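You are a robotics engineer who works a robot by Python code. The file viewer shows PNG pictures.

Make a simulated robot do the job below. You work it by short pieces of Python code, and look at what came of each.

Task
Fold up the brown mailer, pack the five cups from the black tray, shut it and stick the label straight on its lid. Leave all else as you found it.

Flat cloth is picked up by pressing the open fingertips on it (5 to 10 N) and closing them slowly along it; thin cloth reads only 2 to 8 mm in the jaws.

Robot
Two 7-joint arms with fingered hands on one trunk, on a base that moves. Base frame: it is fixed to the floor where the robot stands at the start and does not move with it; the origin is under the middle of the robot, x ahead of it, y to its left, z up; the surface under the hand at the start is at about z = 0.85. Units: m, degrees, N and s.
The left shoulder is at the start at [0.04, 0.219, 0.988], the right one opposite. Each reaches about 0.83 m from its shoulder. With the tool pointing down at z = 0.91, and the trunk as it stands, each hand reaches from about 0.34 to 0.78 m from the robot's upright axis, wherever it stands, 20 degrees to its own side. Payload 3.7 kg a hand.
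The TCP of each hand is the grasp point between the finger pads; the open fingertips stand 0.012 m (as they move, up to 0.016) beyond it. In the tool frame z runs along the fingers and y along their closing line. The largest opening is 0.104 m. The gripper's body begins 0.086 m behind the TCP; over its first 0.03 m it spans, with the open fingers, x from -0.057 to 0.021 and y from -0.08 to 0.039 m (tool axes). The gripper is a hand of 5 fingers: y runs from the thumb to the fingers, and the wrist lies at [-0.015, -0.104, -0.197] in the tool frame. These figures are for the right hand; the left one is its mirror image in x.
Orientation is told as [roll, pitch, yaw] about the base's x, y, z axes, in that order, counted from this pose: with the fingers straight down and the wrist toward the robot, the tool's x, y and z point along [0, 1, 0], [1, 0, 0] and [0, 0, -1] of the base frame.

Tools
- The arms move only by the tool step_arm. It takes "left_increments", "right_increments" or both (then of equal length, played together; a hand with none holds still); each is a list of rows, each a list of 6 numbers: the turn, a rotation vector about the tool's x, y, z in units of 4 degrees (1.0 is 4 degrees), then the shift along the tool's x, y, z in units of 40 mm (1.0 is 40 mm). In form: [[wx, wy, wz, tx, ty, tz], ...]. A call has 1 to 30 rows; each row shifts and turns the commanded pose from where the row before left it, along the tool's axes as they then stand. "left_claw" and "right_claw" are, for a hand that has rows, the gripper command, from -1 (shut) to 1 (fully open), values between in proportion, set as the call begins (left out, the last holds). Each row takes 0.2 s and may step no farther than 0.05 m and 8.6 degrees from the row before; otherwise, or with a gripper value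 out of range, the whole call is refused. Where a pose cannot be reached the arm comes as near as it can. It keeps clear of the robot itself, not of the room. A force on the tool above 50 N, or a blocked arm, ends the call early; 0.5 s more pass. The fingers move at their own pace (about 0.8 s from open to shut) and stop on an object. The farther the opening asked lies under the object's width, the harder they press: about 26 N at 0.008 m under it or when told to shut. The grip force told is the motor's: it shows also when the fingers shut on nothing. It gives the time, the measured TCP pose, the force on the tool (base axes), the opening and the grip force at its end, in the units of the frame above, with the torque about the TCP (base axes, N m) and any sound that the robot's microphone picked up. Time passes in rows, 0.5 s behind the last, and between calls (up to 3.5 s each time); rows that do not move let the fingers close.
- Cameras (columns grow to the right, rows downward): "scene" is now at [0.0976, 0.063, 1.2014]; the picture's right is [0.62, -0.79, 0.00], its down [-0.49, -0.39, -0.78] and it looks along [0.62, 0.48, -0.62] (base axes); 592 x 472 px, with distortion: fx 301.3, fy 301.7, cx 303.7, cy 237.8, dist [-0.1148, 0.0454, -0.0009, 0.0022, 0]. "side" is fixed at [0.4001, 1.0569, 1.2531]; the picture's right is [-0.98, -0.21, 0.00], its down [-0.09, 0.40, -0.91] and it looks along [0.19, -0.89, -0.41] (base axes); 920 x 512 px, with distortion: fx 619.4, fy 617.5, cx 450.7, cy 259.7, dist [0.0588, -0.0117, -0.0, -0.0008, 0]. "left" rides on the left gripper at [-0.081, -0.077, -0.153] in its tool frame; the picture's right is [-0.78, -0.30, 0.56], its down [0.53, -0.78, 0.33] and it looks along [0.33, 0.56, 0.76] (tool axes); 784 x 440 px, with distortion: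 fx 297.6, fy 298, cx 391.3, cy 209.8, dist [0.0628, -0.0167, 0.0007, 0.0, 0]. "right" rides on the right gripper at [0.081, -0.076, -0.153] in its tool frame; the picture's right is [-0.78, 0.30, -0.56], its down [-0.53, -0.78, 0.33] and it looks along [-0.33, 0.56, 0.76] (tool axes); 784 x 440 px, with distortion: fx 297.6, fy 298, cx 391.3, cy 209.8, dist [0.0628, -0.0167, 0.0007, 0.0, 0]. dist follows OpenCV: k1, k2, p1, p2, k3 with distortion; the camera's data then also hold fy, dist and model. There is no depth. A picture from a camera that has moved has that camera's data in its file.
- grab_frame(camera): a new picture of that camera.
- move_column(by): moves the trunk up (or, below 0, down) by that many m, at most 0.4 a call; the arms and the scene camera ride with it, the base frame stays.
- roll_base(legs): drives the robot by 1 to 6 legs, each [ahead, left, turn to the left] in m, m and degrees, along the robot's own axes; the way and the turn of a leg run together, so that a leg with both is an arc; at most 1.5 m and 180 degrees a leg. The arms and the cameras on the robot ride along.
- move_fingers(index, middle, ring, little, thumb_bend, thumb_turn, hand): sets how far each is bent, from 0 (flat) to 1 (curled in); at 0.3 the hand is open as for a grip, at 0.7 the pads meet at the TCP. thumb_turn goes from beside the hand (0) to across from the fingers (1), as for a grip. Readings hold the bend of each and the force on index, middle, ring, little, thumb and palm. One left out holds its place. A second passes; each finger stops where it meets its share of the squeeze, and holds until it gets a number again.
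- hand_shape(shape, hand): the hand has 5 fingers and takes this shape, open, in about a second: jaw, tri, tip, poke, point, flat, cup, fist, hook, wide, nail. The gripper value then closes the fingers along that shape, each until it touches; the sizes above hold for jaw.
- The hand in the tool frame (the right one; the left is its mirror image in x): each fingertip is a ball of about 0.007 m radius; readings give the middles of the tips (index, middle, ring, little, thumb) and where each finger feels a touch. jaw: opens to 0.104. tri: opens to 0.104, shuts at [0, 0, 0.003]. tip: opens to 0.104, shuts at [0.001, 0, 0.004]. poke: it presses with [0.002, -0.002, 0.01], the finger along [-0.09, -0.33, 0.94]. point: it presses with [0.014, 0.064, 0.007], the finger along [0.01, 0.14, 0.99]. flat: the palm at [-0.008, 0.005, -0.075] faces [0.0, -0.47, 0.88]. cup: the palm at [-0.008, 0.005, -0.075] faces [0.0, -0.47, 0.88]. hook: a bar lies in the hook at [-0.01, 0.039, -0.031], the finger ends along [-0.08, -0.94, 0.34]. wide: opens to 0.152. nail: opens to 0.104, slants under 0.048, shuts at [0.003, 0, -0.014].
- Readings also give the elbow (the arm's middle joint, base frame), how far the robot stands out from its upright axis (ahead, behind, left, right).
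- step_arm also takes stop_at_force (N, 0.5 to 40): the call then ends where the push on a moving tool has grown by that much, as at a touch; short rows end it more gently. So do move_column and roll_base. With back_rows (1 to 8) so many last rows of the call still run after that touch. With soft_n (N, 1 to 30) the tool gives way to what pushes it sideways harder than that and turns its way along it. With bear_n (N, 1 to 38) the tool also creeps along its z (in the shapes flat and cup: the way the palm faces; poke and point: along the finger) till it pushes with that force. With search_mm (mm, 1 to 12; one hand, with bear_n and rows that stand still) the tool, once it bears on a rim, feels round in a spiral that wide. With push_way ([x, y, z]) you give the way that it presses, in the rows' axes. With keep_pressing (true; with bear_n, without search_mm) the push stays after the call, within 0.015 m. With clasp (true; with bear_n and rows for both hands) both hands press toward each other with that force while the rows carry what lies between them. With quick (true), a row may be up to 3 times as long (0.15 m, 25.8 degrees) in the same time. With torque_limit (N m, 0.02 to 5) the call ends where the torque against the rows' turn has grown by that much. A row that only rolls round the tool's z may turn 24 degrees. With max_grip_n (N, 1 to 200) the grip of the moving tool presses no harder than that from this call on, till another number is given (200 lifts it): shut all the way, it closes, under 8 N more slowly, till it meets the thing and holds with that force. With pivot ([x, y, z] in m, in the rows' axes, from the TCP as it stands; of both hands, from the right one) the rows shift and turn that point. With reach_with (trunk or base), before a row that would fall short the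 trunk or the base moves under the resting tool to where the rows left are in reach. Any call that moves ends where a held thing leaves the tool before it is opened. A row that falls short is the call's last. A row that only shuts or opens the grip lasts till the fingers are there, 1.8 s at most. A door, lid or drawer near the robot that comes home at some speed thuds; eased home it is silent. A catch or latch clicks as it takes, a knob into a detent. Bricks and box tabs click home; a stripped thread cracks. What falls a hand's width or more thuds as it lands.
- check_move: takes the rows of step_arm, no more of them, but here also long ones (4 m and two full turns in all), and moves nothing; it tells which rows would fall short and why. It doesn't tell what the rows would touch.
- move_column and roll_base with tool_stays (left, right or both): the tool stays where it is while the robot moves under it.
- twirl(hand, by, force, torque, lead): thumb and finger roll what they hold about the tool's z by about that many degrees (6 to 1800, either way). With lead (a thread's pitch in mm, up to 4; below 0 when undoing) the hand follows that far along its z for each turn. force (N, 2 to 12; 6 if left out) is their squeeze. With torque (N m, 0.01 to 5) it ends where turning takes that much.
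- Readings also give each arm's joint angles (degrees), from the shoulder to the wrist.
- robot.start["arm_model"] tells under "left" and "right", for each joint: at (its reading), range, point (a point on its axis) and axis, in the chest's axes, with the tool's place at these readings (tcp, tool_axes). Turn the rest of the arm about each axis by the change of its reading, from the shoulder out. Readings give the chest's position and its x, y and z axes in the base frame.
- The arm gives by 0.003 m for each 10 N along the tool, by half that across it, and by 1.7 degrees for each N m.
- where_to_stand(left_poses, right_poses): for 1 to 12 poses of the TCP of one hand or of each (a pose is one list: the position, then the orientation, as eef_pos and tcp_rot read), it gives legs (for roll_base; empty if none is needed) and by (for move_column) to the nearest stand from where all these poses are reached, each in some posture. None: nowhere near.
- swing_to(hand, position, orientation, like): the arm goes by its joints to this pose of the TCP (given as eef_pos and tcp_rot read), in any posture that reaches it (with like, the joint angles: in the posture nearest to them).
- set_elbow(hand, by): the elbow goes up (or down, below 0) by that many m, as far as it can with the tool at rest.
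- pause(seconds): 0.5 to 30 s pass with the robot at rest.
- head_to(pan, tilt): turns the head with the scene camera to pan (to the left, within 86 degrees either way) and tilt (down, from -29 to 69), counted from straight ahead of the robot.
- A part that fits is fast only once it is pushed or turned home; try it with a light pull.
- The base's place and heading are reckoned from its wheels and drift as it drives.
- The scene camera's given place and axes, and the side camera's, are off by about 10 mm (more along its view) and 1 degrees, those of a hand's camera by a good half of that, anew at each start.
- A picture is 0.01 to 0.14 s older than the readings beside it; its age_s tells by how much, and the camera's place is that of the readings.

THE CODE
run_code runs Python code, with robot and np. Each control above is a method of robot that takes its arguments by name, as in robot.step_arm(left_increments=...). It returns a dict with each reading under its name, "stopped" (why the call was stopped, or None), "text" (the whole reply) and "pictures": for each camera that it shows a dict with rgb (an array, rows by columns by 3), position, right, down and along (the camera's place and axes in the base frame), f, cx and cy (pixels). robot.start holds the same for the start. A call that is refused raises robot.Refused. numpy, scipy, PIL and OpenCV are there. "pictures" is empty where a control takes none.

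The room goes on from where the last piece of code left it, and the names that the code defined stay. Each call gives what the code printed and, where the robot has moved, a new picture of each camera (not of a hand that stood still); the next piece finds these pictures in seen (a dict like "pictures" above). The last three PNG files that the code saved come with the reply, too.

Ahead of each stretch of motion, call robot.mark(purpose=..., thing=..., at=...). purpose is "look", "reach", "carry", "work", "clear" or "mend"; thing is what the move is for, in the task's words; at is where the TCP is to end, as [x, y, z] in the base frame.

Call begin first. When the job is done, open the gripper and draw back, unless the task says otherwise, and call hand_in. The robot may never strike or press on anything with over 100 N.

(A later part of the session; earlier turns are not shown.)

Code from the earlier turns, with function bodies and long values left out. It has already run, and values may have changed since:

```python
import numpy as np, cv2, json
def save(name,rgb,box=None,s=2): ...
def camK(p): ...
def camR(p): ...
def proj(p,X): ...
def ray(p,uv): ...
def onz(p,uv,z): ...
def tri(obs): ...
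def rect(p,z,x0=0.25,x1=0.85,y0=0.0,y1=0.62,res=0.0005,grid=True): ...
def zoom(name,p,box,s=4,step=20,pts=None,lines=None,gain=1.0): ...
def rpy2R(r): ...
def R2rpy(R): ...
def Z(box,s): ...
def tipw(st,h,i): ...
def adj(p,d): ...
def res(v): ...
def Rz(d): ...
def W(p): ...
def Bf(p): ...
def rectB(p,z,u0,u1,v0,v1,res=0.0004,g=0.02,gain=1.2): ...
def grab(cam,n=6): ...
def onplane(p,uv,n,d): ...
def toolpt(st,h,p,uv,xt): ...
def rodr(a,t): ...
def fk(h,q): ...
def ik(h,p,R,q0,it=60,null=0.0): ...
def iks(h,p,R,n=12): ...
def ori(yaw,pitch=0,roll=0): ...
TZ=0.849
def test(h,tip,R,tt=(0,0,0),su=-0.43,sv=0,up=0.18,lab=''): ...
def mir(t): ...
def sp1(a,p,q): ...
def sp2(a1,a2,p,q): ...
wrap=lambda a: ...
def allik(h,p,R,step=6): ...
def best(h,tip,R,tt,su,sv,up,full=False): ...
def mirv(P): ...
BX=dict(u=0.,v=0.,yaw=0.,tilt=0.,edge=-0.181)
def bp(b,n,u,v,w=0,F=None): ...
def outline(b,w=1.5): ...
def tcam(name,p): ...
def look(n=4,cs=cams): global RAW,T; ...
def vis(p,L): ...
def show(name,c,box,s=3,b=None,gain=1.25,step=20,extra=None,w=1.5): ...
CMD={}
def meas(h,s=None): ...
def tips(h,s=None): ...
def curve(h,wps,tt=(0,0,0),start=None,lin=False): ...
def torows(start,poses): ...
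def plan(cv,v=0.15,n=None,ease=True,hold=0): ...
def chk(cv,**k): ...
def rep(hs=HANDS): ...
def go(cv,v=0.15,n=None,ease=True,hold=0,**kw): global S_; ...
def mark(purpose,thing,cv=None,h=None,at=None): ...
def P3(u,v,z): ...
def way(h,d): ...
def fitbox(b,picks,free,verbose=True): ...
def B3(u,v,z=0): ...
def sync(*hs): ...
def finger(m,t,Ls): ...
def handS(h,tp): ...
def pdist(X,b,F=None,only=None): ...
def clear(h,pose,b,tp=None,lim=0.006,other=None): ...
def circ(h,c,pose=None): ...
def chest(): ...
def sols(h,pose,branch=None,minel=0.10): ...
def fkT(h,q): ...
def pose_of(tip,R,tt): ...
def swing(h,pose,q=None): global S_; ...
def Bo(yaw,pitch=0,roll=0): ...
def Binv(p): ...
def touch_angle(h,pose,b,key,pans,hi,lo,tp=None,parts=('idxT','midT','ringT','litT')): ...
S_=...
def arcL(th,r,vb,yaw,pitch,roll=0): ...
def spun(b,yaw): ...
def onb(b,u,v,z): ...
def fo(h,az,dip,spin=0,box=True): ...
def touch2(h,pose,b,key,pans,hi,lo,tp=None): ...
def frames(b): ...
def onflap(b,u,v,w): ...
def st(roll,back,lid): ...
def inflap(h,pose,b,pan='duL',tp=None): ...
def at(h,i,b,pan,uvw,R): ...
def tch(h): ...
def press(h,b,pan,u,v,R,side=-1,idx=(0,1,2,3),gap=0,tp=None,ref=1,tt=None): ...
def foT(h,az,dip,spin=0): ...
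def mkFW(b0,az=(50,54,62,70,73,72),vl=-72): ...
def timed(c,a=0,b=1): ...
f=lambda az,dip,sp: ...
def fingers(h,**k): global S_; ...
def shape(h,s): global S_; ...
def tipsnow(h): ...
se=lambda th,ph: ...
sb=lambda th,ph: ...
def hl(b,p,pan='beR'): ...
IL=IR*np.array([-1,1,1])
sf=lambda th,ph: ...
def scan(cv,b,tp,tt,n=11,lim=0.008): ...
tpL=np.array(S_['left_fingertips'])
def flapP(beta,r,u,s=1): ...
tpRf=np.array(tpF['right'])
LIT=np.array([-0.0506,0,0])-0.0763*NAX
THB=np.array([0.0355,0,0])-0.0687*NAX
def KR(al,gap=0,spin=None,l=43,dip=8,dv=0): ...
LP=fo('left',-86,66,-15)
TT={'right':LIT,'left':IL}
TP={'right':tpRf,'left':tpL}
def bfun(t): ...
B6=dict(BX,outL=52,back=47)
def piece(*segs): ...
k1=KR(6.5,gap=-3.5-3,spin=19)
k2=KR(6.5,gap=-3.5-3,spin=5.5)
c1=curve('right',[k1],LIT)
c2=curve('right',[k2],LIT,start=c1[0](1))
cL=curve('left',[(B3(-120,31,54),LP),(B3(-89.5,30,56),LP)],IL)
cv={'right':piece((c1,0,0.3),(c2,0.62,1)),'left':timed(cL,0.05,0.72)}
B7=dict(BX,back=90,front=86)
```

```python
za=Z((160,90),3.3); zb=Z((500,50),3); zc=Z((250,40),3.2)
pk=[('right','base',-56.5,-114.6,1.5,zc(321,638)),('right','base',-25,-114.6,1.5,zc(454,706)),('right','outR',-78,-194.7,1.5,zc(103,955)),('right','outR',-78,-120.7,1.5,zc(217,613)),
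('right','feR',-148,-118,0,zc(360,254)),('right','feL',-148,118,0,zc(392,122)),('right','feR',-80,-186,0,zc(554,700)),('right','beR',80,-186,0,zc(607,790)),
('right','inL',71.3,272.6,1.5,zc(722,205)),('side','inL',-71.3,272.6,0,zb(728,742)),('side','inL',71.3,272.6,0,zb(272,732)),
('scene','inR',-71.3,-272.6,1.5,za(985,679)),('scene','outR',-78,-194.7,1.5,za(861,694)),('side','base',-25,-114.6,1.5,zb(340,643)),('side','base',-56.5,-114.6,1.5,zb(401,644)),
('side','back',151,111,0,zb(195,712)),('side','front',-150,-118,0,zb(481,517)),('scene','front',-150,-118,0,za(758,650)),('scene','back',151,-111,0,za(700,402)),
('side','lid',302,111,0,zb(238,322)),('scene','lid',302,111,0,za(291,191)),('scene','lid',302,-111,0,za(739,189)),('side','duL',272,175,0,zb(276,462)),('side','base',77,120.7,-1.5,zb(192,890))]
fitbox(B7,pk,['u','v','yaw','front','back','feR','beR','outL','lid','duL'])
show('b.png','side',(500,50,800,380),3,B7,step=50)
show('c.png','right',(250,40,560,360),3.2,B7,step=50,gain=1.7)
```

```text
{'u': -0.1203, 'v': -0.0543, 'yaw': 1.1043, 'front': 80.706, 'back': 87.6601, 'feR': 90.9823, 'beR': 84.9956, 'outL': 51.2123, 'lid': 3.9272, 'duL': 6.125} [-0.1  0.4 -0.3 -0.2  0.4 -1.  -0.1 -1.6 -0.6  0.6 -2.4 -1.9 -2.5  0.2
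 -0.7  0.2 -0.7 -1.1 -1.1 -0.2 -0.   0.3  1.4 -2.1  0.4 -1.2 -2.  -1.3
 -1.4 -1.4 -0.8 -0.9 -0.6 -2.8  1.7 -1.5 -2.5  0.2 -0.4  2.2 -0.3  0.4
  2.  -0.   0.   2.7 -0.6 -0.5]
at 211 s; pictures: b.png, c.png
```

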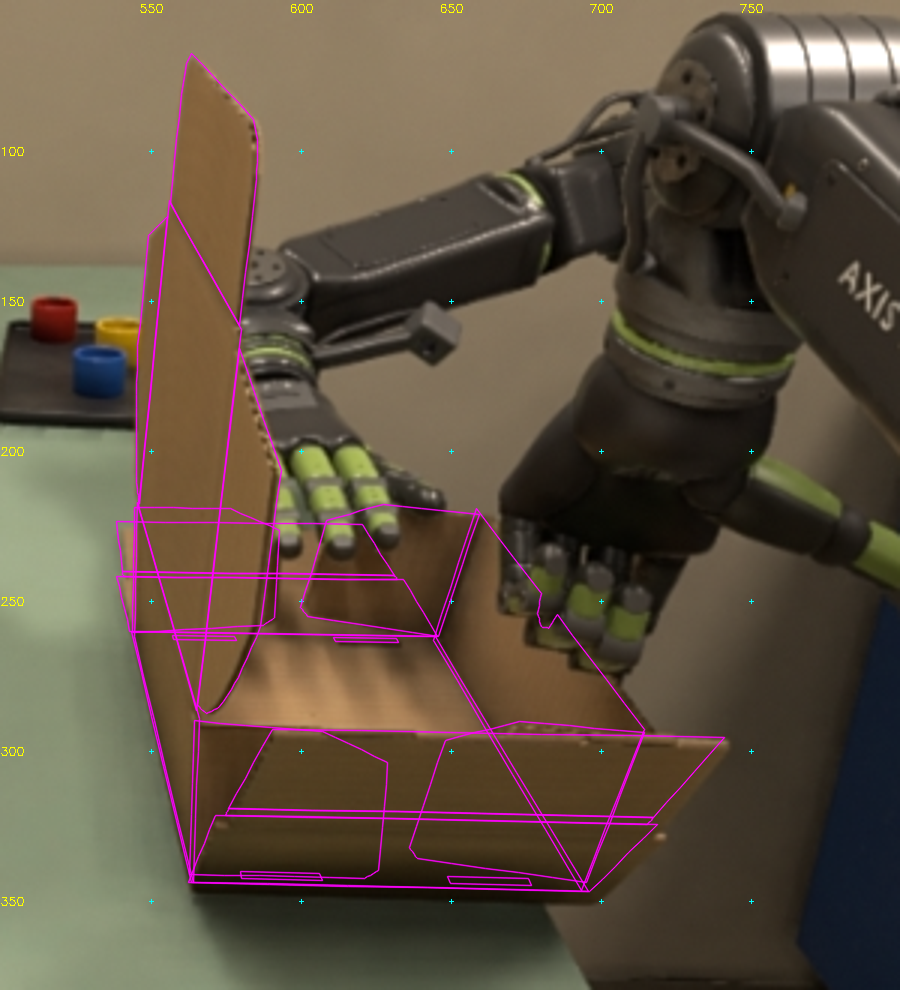

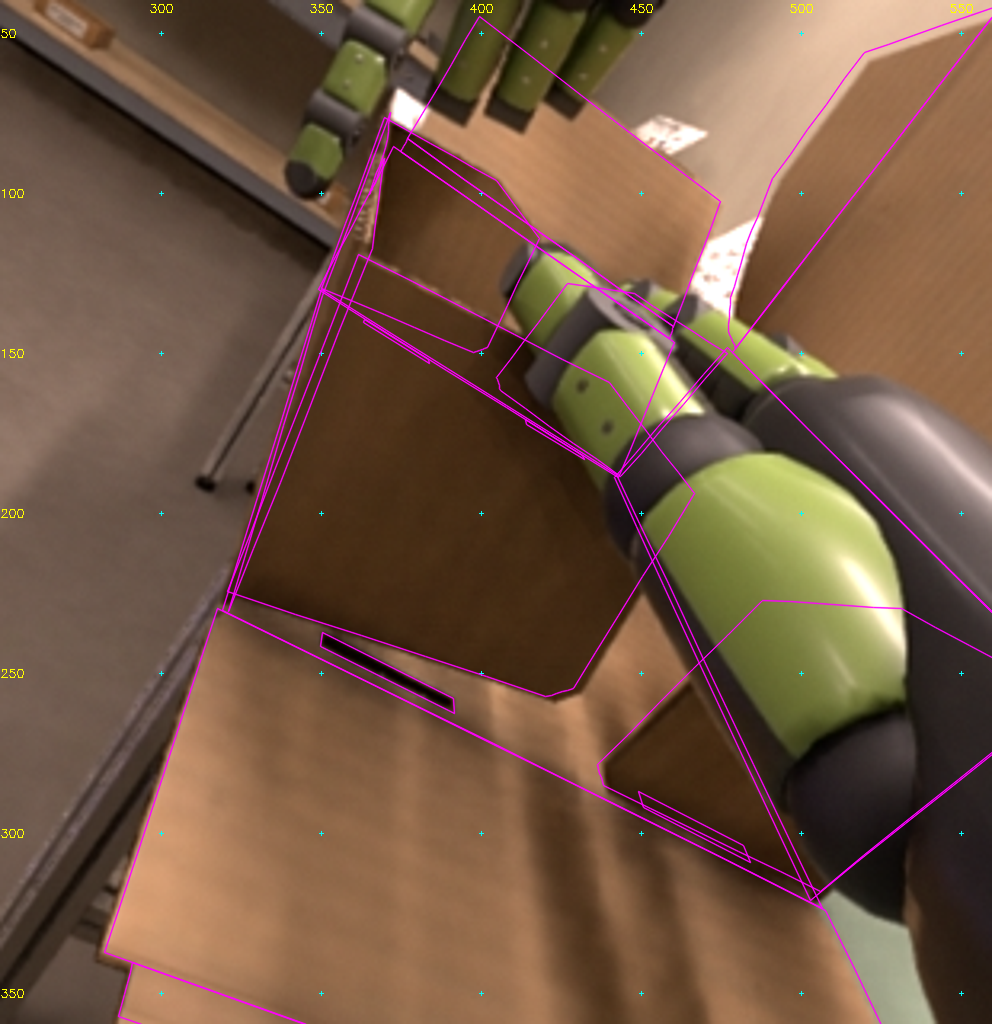

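```python
BX.update(B7)
pR,RR=CMD['right']; lit=pR+RR@LIT; du=Rz(BX['yaw'])@np.array([1.,0,0]); dvv=Rz(BX['yaw'])@np.array([0,1.,0])
k3=(lit+du*0.0055+[0,0,0.0015],fo('right',90,8,5.5-3.0))
ps=pose_of(*k3,LIT); print(np.round(Binv(lit),1),np.round(Binv(k3[0]),1),'thumb',np.round(Binv(pR+RR@THB),1),np.round(Binv(ps[0]+ps[1]@THB),1))
pL=CMD['left'][0]+CMD['left'][1]@IL
cL=curve('left',[(pL-du*0.016+[0,0,0.012],None),(B3(-135,85,125),fo('left',-88,58,-5))],IL)
cv={'left':cL,'right':timed(curve('right',[k3],LIT),0,0.8)}
scan(cv,BX,TP,TT,n=6,lim=0.01)
mark('work','front and back walls of the brown mailer',cv,'right'); go(cv,v=0.1,max_grip_n=None) if False else go(cv,v=0.1)
print(tch('right'))
mark('reach','left side wall of the brown mailer',at=B3(-8,260,68))
fingers('left',index=0.37,middle=0.37,ring=0.37,little=0.37,thumb_bend=0.67,thumb_turn=1.0)
look(3)
B7=dict(BX,back=83.5,front=85)
show('b.png','side',(500,50,800,380),3,B7,step=50)
show('c.png','right',(250,40,560,360),3.2,B7,step=50,gain=1.7)
```

```text
[  31.3 -119.1   75.7] [  36.8 -119.1   77.2] thumb [ -55.1 -119.7   76.4] [ -49.5 -119.7   73.4]
0.00 l [-101, 29, 56] {'idx/front': 4, 'idxT/front': 4} 26 r [31, -119, 76] {'idx/feR': 6, 'thb/feR': -3, 'thbT/feR': -7, 'lit/beR': 6} 41
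0.20 l [-118, 29, 68] {} 23 r [32, -119, 76] {'idx/feR': 6, 'thb/feR': -3, 'thbT/feR': -7, 'lit/beR': 6} 41
0.40 l [-125, 33, 81] {} 21 r [34, -119, 76] {'idx/feR': 6, 'thb/feR': -3, 'thbT/feR': -8, 'lit/beR': 6} 42
0.60 l [-131, 45, 95] {} 19 r [36, -119, 77] {'idx/feR': 6, 'thb/feR': -3, 'thbT/feR': -8, 'lit/beR': 7} 42
0.80 l [-134, 62, 110] {} 17 r [37, -119, 77] {'idx/feR': 6, 'thb/feR': -3, 'thbT/feR': -8, 'lit/beR': 7} 42
1.00 l [-135, 85, 125] {} 16 r [37, -119, 77] {'idx/feR': 6, 'thb/feR': -3, 'thbT/feR': -8, 'lit/beR': 7} 42
t 212.9 stopped: None {}
  left tcp [-244.6  127.4  128. ] err [-1.   0.5 -2.8] 0.7deg F [-0.3 -0.2 -0.9] ff [0.0, 0.0, 0.1, 0.1, 0.0, 0.0] open 0.1144 q [70, 48, -55, 128, 94, -94, -16] elb z 0.23
  right tcp [-133.9 -183.3    9.8] err [1.  0.8 5.9] 0.8deg F [ 1.3  0.3 10.4] ff [0.1, 0.0, 0.0, 3.7, 6.8, 0.0] open 0.0 q [49, 55, -62, 85, 140, -63, -87] elb z 0.18
[None, None, None, [-0.0532, 0.0434, -0.0581], [0.0357, 0.0446, -0.047]]
t 214.3 stopped: None {}
  left tcp [-245.2  127.   128.3] err [-1.5  0.2 -2.5] 0.3deg F [ 1.3 -0.7 -0.8] ff [0.0, 0.0, 0.0, 0.1, 0.1, 0.0] open 0.0651 q [70, 48, -55, 128, 94, -94, -15] elb z 0.23
[[-0.006, 0.0534, 0.0031], [0.0097, 0.0095, -0.0133], [0.0264, 0.0027, -0.02], [0.0428, -0.0016, -0.0331], [-0.0566, -0.006, -0.0144]] [0.35, 0.75, 0.77, 0.79, 0.39, 0.5]
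at 214 s; pictures: scene, right, left, side, b.png, c.png
```

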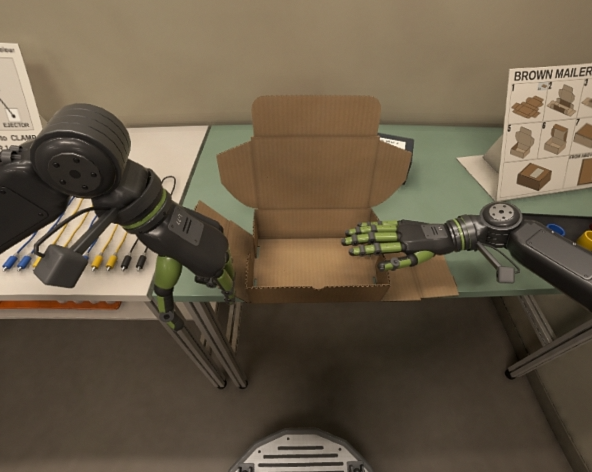

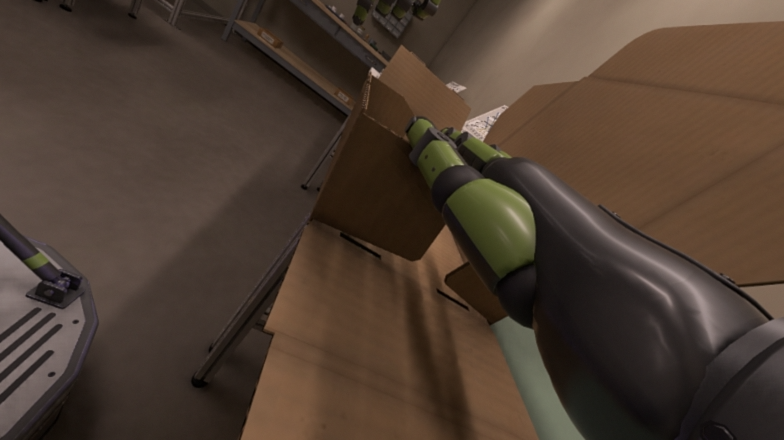

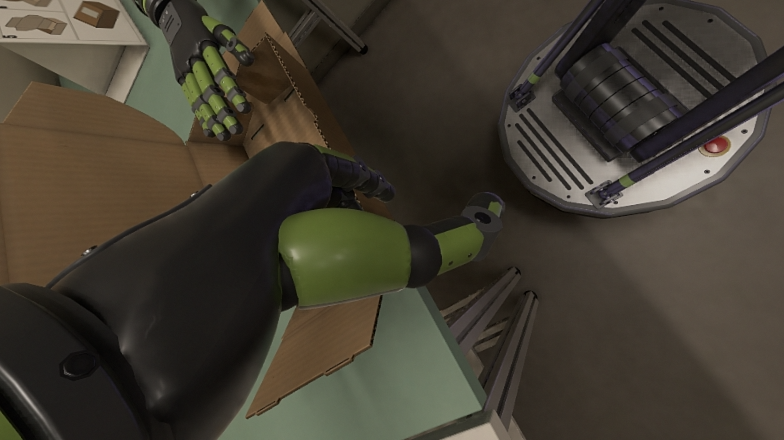

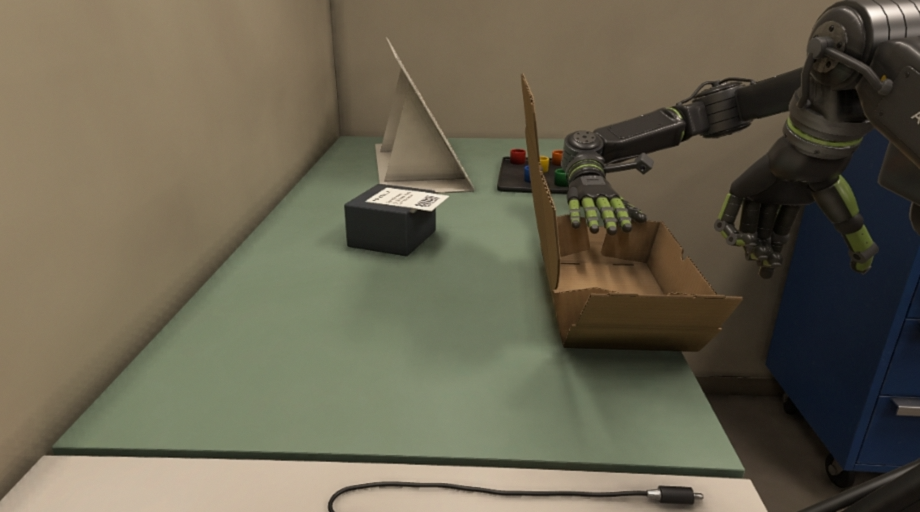

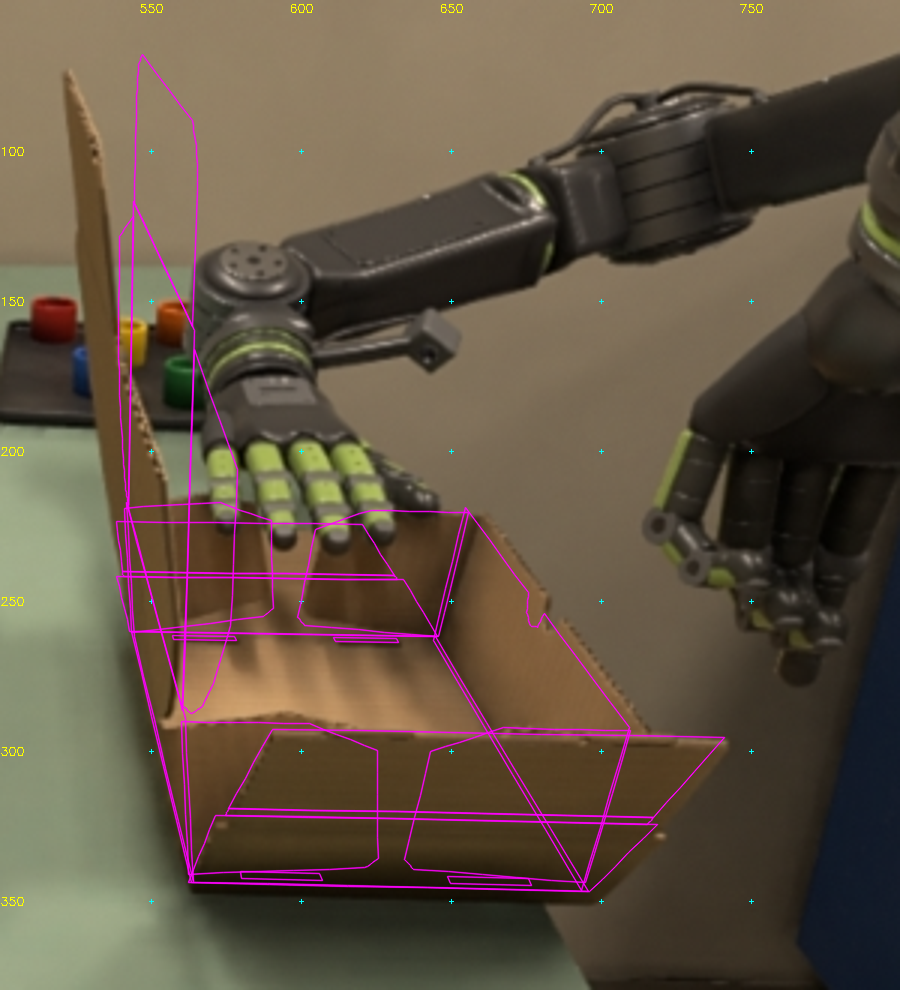

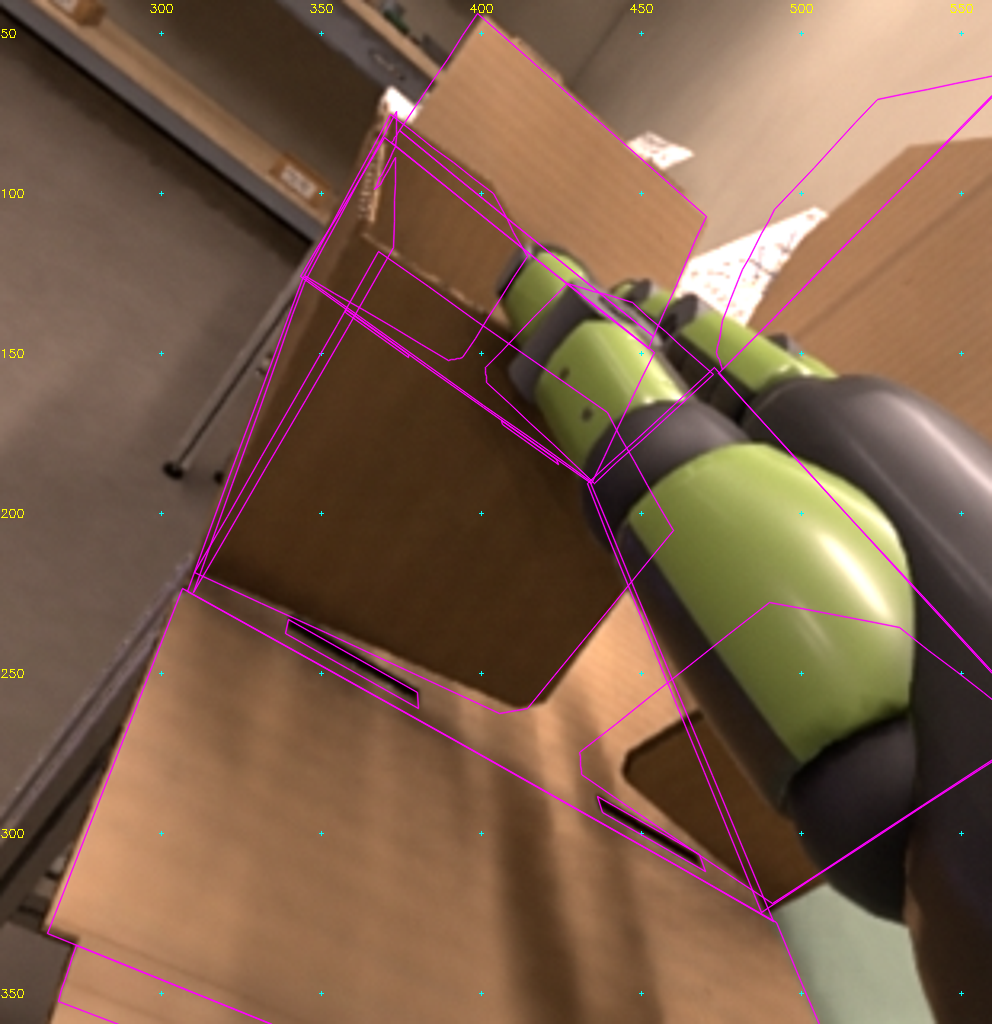

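```python
look(3)
print(S_['right_fingertips'],S_['right_bend'],S_['right_finger forces'],tch('right'))
print(np.round(tipsnow('left')*1e3))
show('c.png','right',(250,40,560,360),3.2,None,step=50,gain=1.7)
show('b.png','side',(500,50,800,380),3,None,step=50)
show('a.png','left',(130,0,430,260),3.4,None,step=50,gain=1.5)
```

```text
[[0.0128, 0.0959, -0.0239], [-0.0104, 0.1068, -0.0193], [-0.0321, 0.0966, -0.0238], [-0.0549, 0.0755, -0.0347], [0.0409, 0.0567, -0.0475]] [0.0, 0.0, 0.0, 0.0, 0.71, 0.0] [0.0, 0.1, 0.0, 5.2, 7.3, 0.0] [None, None, None, [-0.0523, 0.0401, -0.0562], [0.0384, 0.0439, -0.0479]]
[[ -5.  53.   2.]
 [ 12.   9. -16.]
 [ 27.   3. -21.]
 [ 44.  -1. -34.]
 [-56.  -7. -14.]]
at 214 s; pictures: scene, side, c.png, b.png, a.png
```

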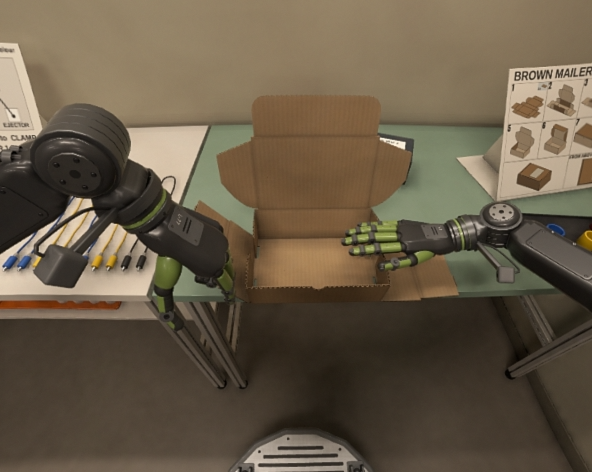

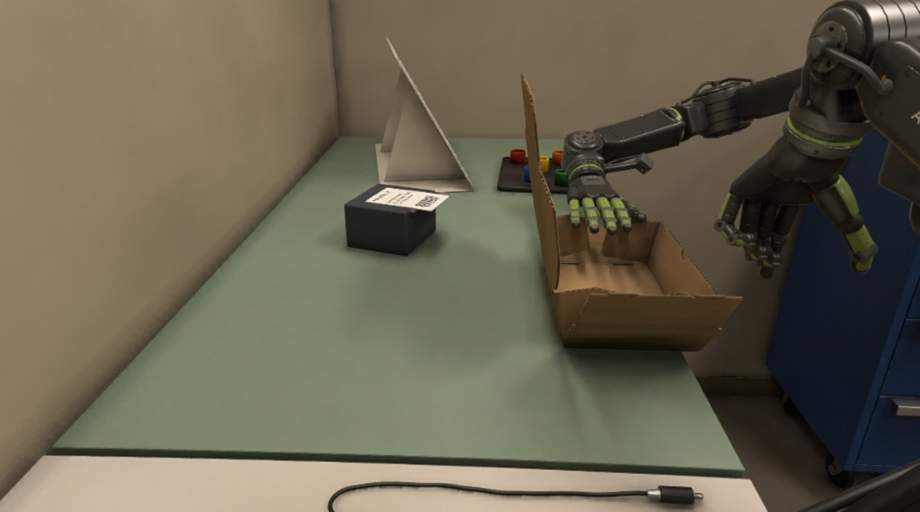

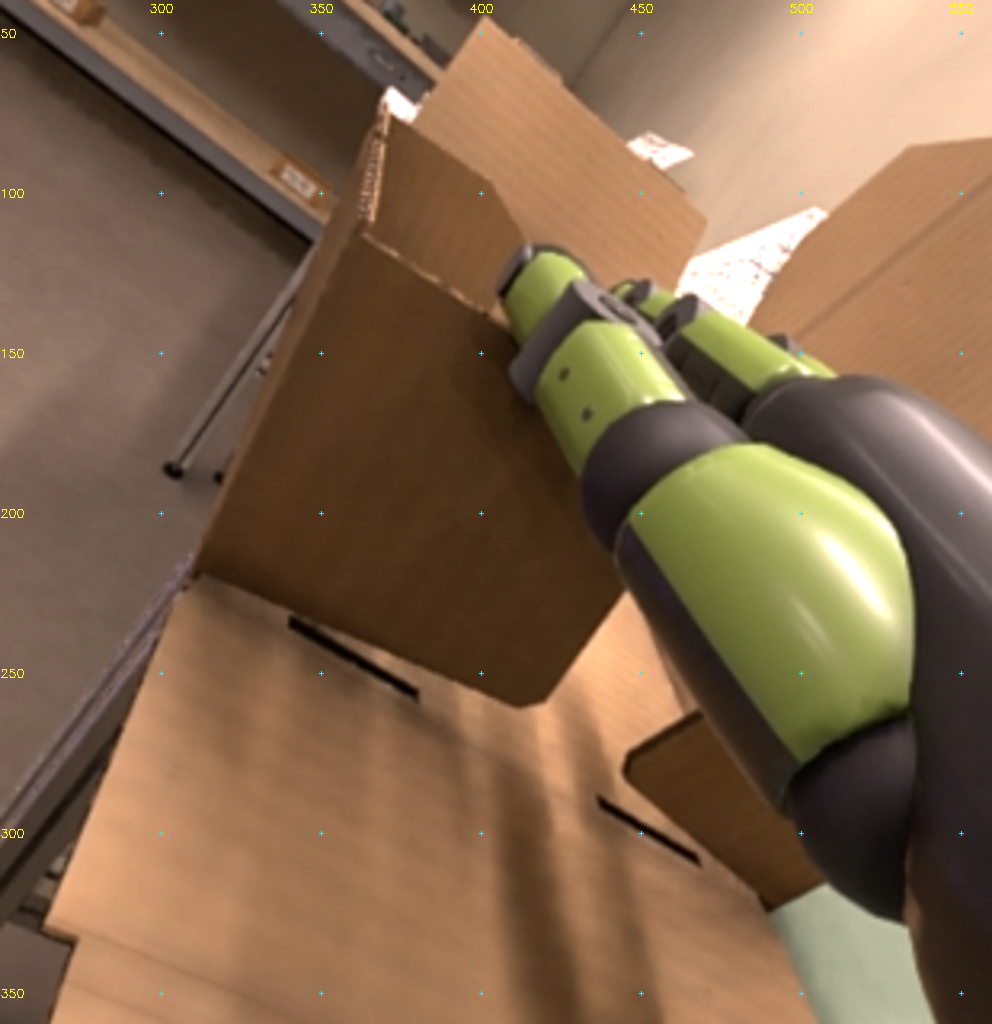

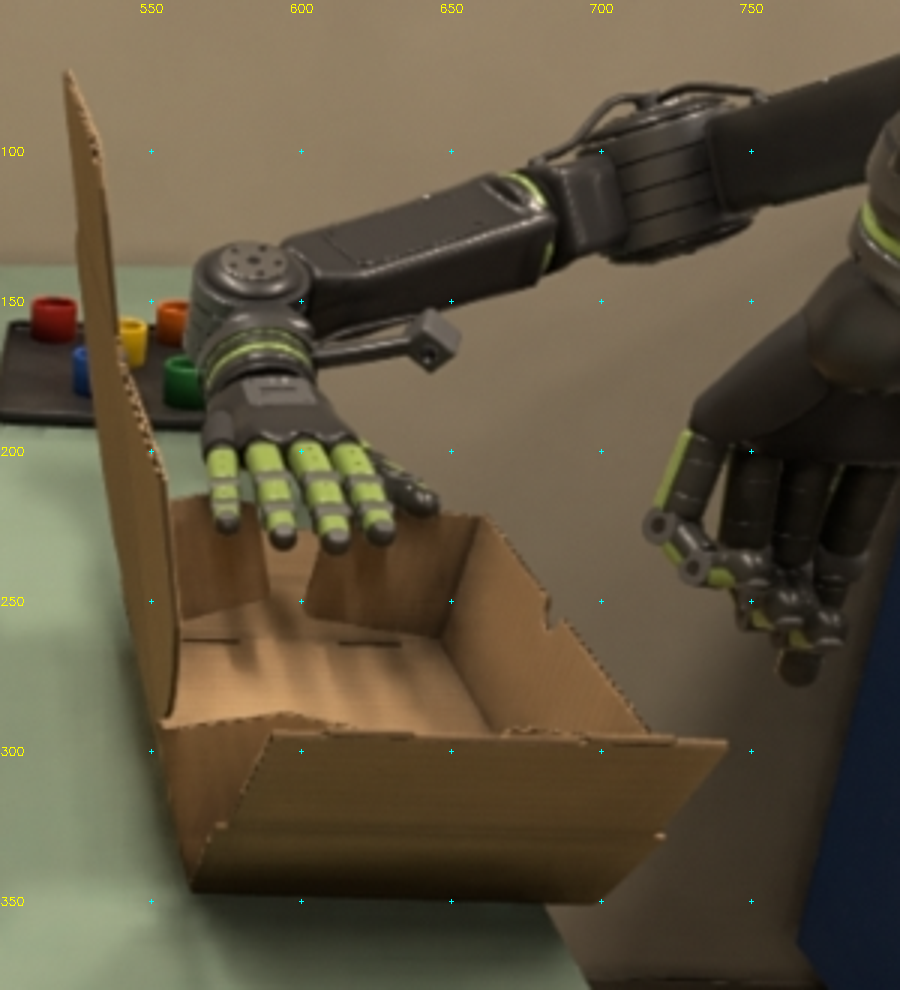

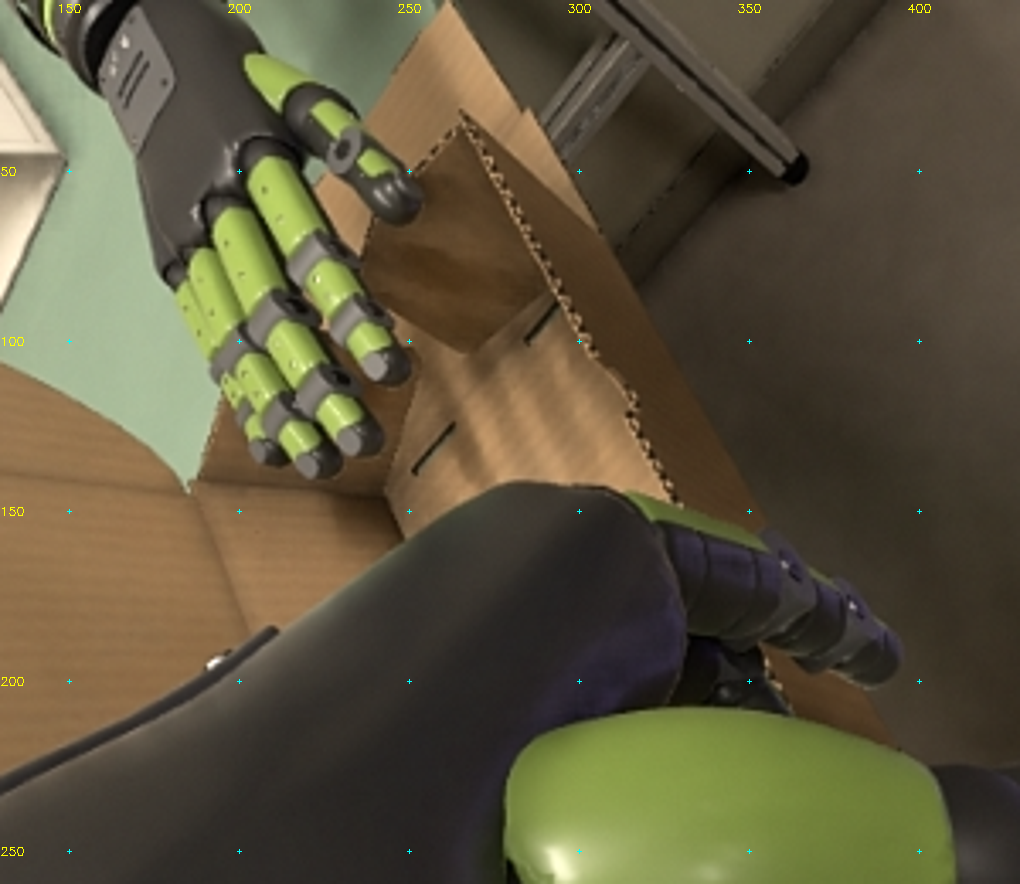

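```python
BX.update(front=80.7,back=81,beR=86)
tpJ=np.array([[-6,51,4],[11,51,5],[28,52,1],[43,50,-18],[0,-12,3]])*1e-3
tpNow=np.array(S_['left_fingertips'])
def rollb(be,ga,s='L',b=None): return dict(b or BX,**{'out'+s:be,'top'+s:ga/2,'in'+s:ga/2})
def rollP(be,ga,d,pitch,gap=0,s='L',u=3):
    sg=1 if s=='L' else -1
    return (bp(rollb(be,ga,s),'in'+s,u,sg*(201.5+d),-(8.7+gap)),Bo(-90*sg,pitch))
ML=tpJ[1]
pre=rollP(51,0,52,45,gap=22)
p0=CMD['left'][0]+CMD['left'][1]@ML; print(np.round(Binv(p0)),np.round(Binv(pre[0])))
cL=curve('left',[(B3(-125,175,135),Bo(-88,5)),(B3(-105,245,105),Bo(-88,32)),(B3(-50,240,82),Bo(-90,43)),pre],ML)
for tp in(tpJ,tpNow): scan({'left':cL},BX,{'left':tp,'right':tpRf},{'left':ML},n=11,lim=0.012)
chk({'left':cL},v=0.15)
RL=[(51,0,54,45),(72,2,54,44),(90,10,54,40),(92,45,50,30),(90,70,46,24),(88,90,44,20),(87,115,44,14),(85,135,46,7),(85,146,58,-3)]
for be,ga,d,p in RL:
    w=rollP(be,ga,d,p); ps=pose_of(*w,ML); s=sols('left',ps,False,minel=0.0)
    print((be,ga,d,p),'M',np.round(Binv(w[0])),'thumb',np.round(Binv(ps[0]+ps[1]@tpJ[4])),'wrist z',round(Binv(ps[0]+ps[1]@np.array([.015,-.104,-.197]))[2]),clear('left',ps,rollb(be,ga),tpJ,lim=0.006),round(s[0][0]) if s else None)
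```

```text
[-110.  136.  111.] [  3. 228.  85.]
0.00 l [-110, 136, 111] {} 17
0.10 l [-118, 147, 124] {} 15
0.20 l [-124, 161, 132] {} 14
0.30 l [-125, 176, 135] {} 16
0.40 l [-122, 200, 130] {} 20
0.50 l [-116, 227, 120] {} 27
0.60 l [-108, 244, 108] {} 35
0.70 l [-90, 244, 95] {} 33
0.80 l [-57, 241, 83] {} 30
0.90 l [-27, 236, 82] {} 29
1.00 l [3, 228, 85] {} 29
0.00 l [-110, 136, 111] {} 17
0.10 l [-118, 147, 124] {} 15
0.20 l [-124, 161, 132] {} 14
0.30 l [-125, 176, 135] {} 16
0.40 l [-122, 200, 130] {} 20
0.50 l [-116, 227, 120] {} 27
0.60 l [-108, 244, 108] {} 35
0.70 l [-90, 244, 95] {} 33
0.80 l [-57, 241, 83] {} 30
0.90 l [-27, 236, 82] {} 29
1.00 l [3, 228, 85] {} 29
rows 13 every row is in reach
left fingertips at the last pose, as now bent (base frame): [[0.299, 0.492, 0.936], [0.308, 0.538, 0.917], [0.322, 0.549, 0.917], [0.336, 0.563, 0.924], [0.24, 0.536, 0.906]]
(51, 0, 54, 45) M [  3. 212. 101.] thumb [ -8. 258.  57.] wrist z 134 {'idx/inL': -3, 'idxT/inL': -3, 'mid/inL': -8, 'midT/inL': -8, 'ring/inL': -2, 'ringT/inL': -3, 'litT/inL': 4} 30
(72, 2, 54, 44) M [  3. 169. 128.] thumb [ -8. 216.  85.] wrist z 165 {'idx/inL': 4, 'idxT/inL': 0, 'mid/inL': -1, 'midT/inL': -1, 'ring/inL': 5, 'ringT/inL': 1} 34
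(90, 10, 54, 40) M [  3. 119. 137.] thumb [ -8. 169.  98.] wrist z 192 {'idxT/inL': 0, 'mid/inL': 6, 'midT/inL': 0, 'ringT/inL': 2} 40
(92, 45, 50, 30) M [  3.  85. 122.] thumb [ -8. 140.  92.] wrist z 219 {'idxT/inL': 1, 'midT/inL': 0, 'ringT/inL': 3} 46
(90, 70, 46, 24) M [  3.  77. 105.] thumb [ -8. 135.  81.] wrist z 226 {'thbT/outL': 6, 'thbT/topL': 6, 'idxT/inL': 1, 'midT/inL': 0, 'ringT/inL': 4} 46
(88, 90, 44, 20) M [ 3. 75. 90.] thumb [ -8. 135.  71.] wrist z 227 {'thbT/outL': 2, 'thbT/topL': 3, 'idxT/inL': 1, 'midT/inL': 0, 'ringT/inL': 4} 45
(87, 115, 44, 14) M [ 3. 75. 71.] thumb [ -8. 137.  57.] wrist z 229 {'thbT/outL': 3, 'idxT/inL': 1, 'midT/inL': 0, 'ringT/inL': 4} 45
(85, 135, 46, 7) M [ 3. 80. 55.] thumb [ -8. 143.  50.] wrist z 237 {'idxT/inL': 0, 'midT/inL': 0, 'ringT/inL': 3} 45
(85, 146, 58, -3) M [ 3. 78. 38.] thumb [ -8. 140.  43.] wrist z 248 {'idxT/inL': 0, 'midT/inL': 0, 'ringT/inL': 3} 45
at 214 s; pictures: scene, side
```

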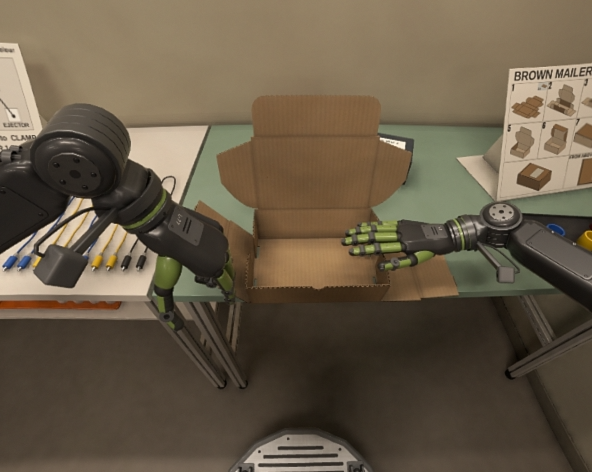

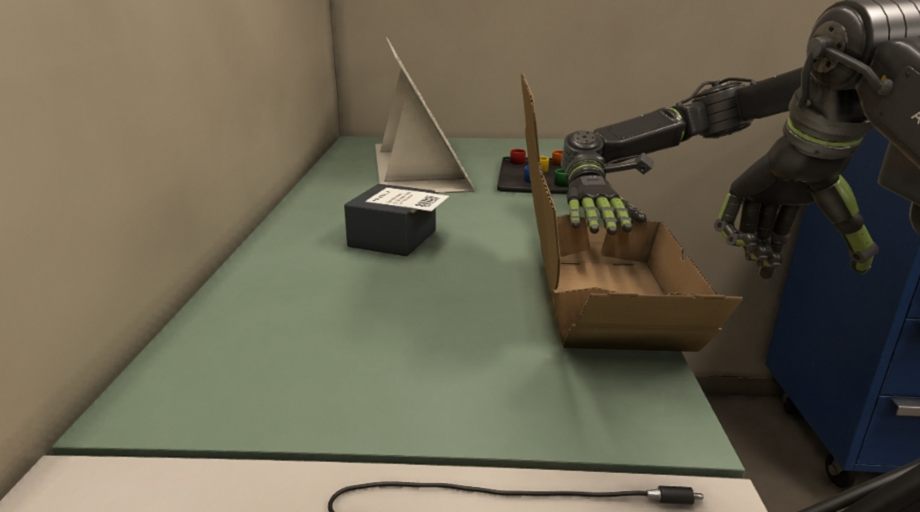

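```python
pR,RR=CMD['right']; lit=pR+RR@LIT
cv={'left':cL,'right':timed(curve('right',[(lit-du*0.003,fo('right',90,8,3.5))],LIT),0.1,0.9)}
mark('reach','left side wall of the brown mailer',cv,'left'); go(cv,v=0.14,max_grip_n=15)
print(S_['left_fingertips'],S_['left_bend'],tch('right'),np.round(Bf(S_['left_elbow'])-[0,0,TZ],3))
look(3)
B7=dict(BX,back=83,front=81)
show('c.png','right',(250,40,560,360),3.2,B7,step=50,gain=1.7)
show('a.png','scene',(120,90,480,330),3,B7,step=50)
```

```text
t 217.4 stopped: None {}
  left tcp [-131.9  215.5   52.6] err [ 1.6  2.3 -0.1] 0.3deg F [ 0.4  0.2 -0.2] ff [0.0, 0.0, 0.0, 0.1, 0.0, 0.0] open 0.0475 q [39, 56, -43, 74, 147, -81, -95] elb z 0.16
  right tcp [-138.5 -184.     8.3] err [0.7 0.1 3.5] 0.3deg F [ 2.  -0.6  7. ] ff [0.0, 0.0, 0.0, 2.2, 5.0, 0.0] open 0.0 q [50, 56, -64, 86, 141, -62, -87] elb z 0.18
[[-0.0063, 0.0507, 0.0034], [0.0111, 0.0505, 0.0039], [0.0278, 0.0473, -0.0001], [0.0544, 0.0154, -0.0182], [0.0002, -0.0122, 0.0029]] [0.37, 0.37, 0.39, 0.63, 0.68, 1.0] [None, None, None, [-0.0538, 0.0433, -0.0596], [0.0317, 0.0457, -0.0476]] [-0.411  0.447  0.159]
at 218 s; pictures: scene, right, left, side, c.png, a.png
```

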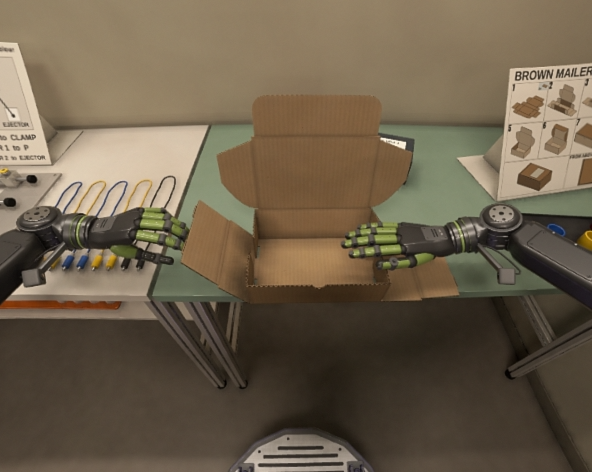

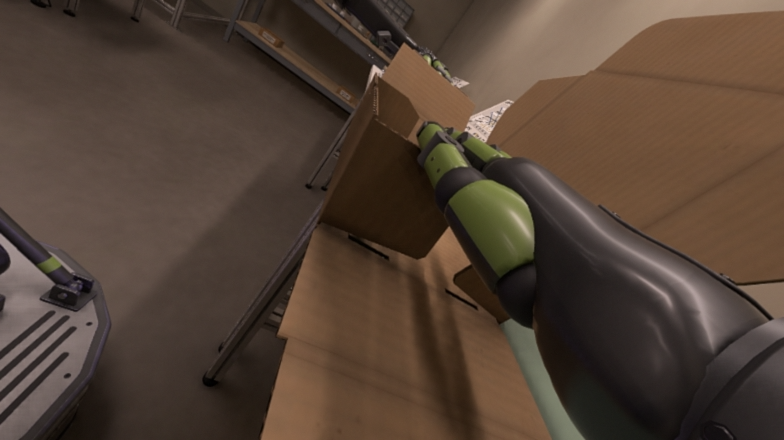

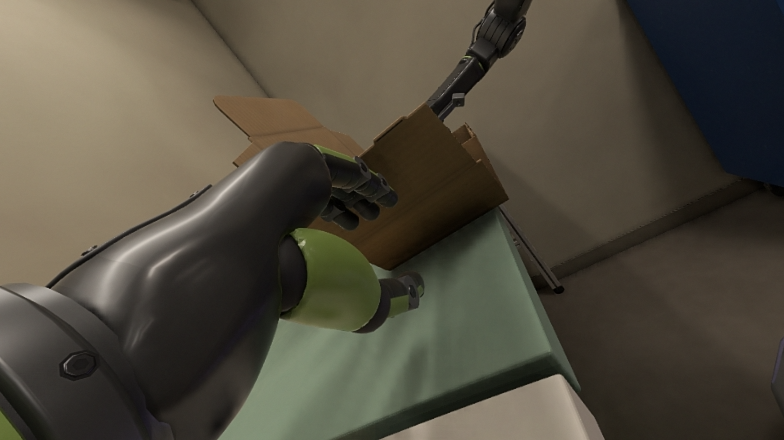

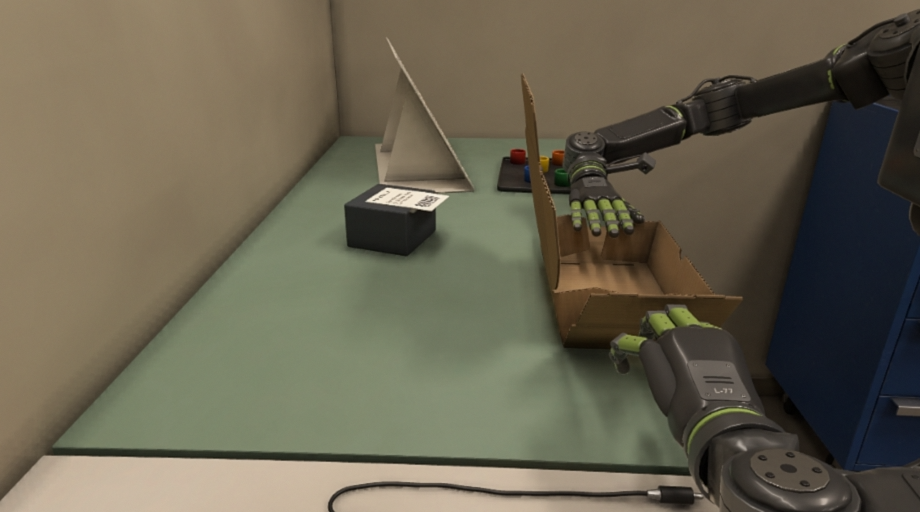

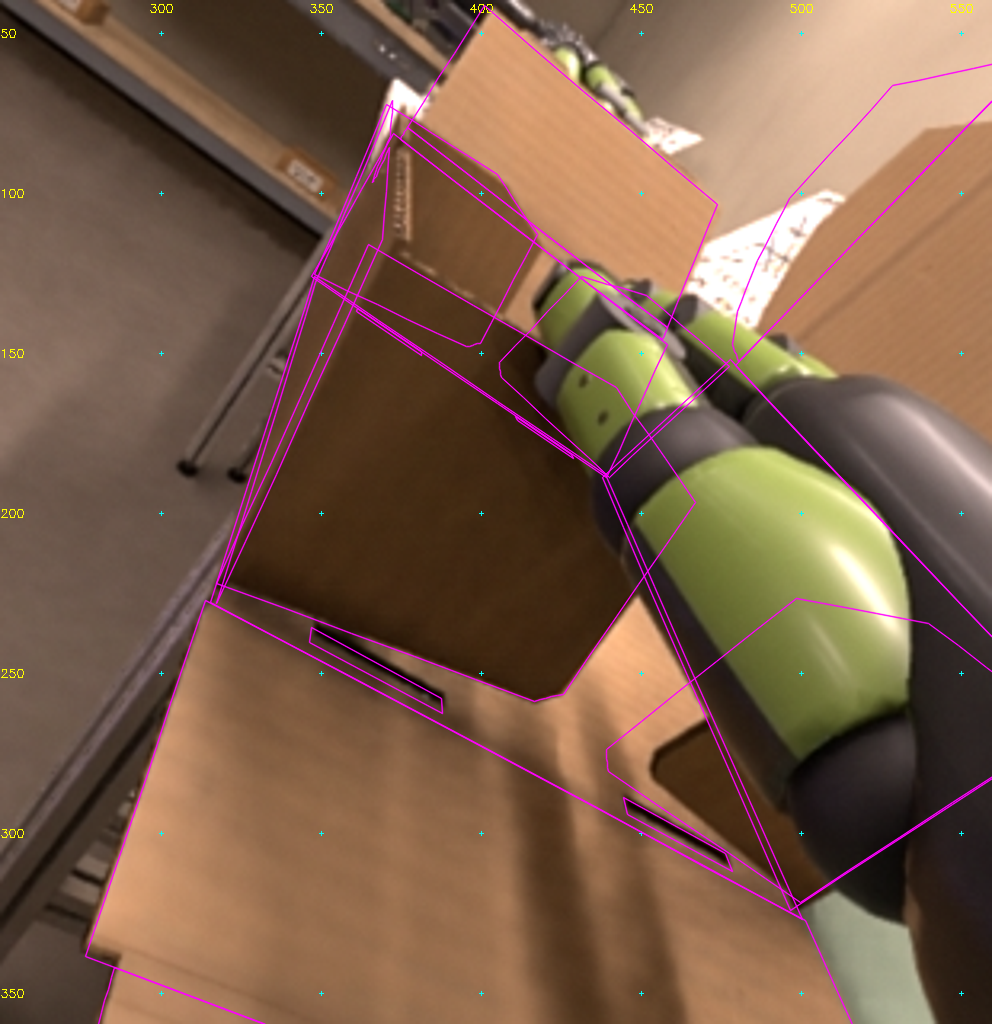

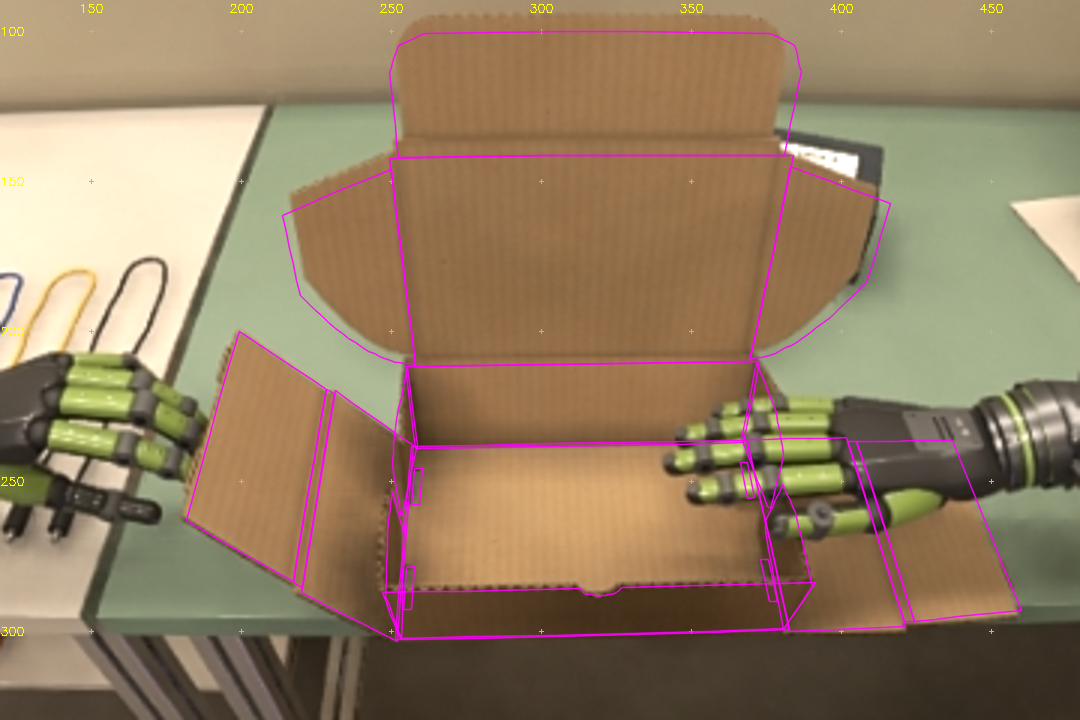

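```python
BX.update(front=84,back=78.5)
ML=np.array(S_['left_fingertips'][1])
cv={'left':curve('left',[rollP(be,ga,d,p) for be,ga,d,p in [(54,0,52,45),(72,2,54,44),(90,10,55,40),(92,45,51,30),(90,72,46,24)]],ML)}
mark('work','left side wall of the brown mailer',cv); go(cv,v=0.07)
print(S_['left_fingertips'],S_['left_bend'],tch('left'),tch('right'))
look(3)
B7=rollb(90,72)
show('c.png','left',(250,60,600,330),3,B7,step=50,gain=1.6)
show('a.png','scene',(180,130,440,330),4,B7,step=50)
```

```text
t 220.9 stopped: None {}
  left tcp [-133.2   67.4   87. ] err [-2.4 -1.4  0.7] 0.6deg F [0.4 1.3 2.9] ff [0.1, 3.5, 0.0, 0.1, 0.0, 0.0] open 0.0483 q [58, 50, -59, 99, 120, -58, -59] elb z 0.19
  right tcp [-138.9 -184.3    8.3] err [ 0.2 -0.3  3.5] 0.3deg F [-0.7 -0.3  7.1] ff [0.1, 0.0, 0.0, 1.8, 5.4, 0.0] open 0.0 q [50, 56, -64, 86, 141, -62, -87] elb z 0.18
[[-0.0063, 0.0507, 0.0034], [0.0111, 0.0526, 0.0032], [0.027, 0.0511, 0.0003], [0.0598, 0.021, -0.0154], [0.0002, -0.0122, 0.0029]] [0.36, 0.36, 0.37, 0.55, 0.68, 1.0] [None, [0.0076, 0.0527, 0.0117], None, None, None] [None, None, None, [-0.0541, 0.042, -0.059], [0.0315, 0.0462, -0.047]]
at 221 s; pictures: scene, left, side, c.png, a.png
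```

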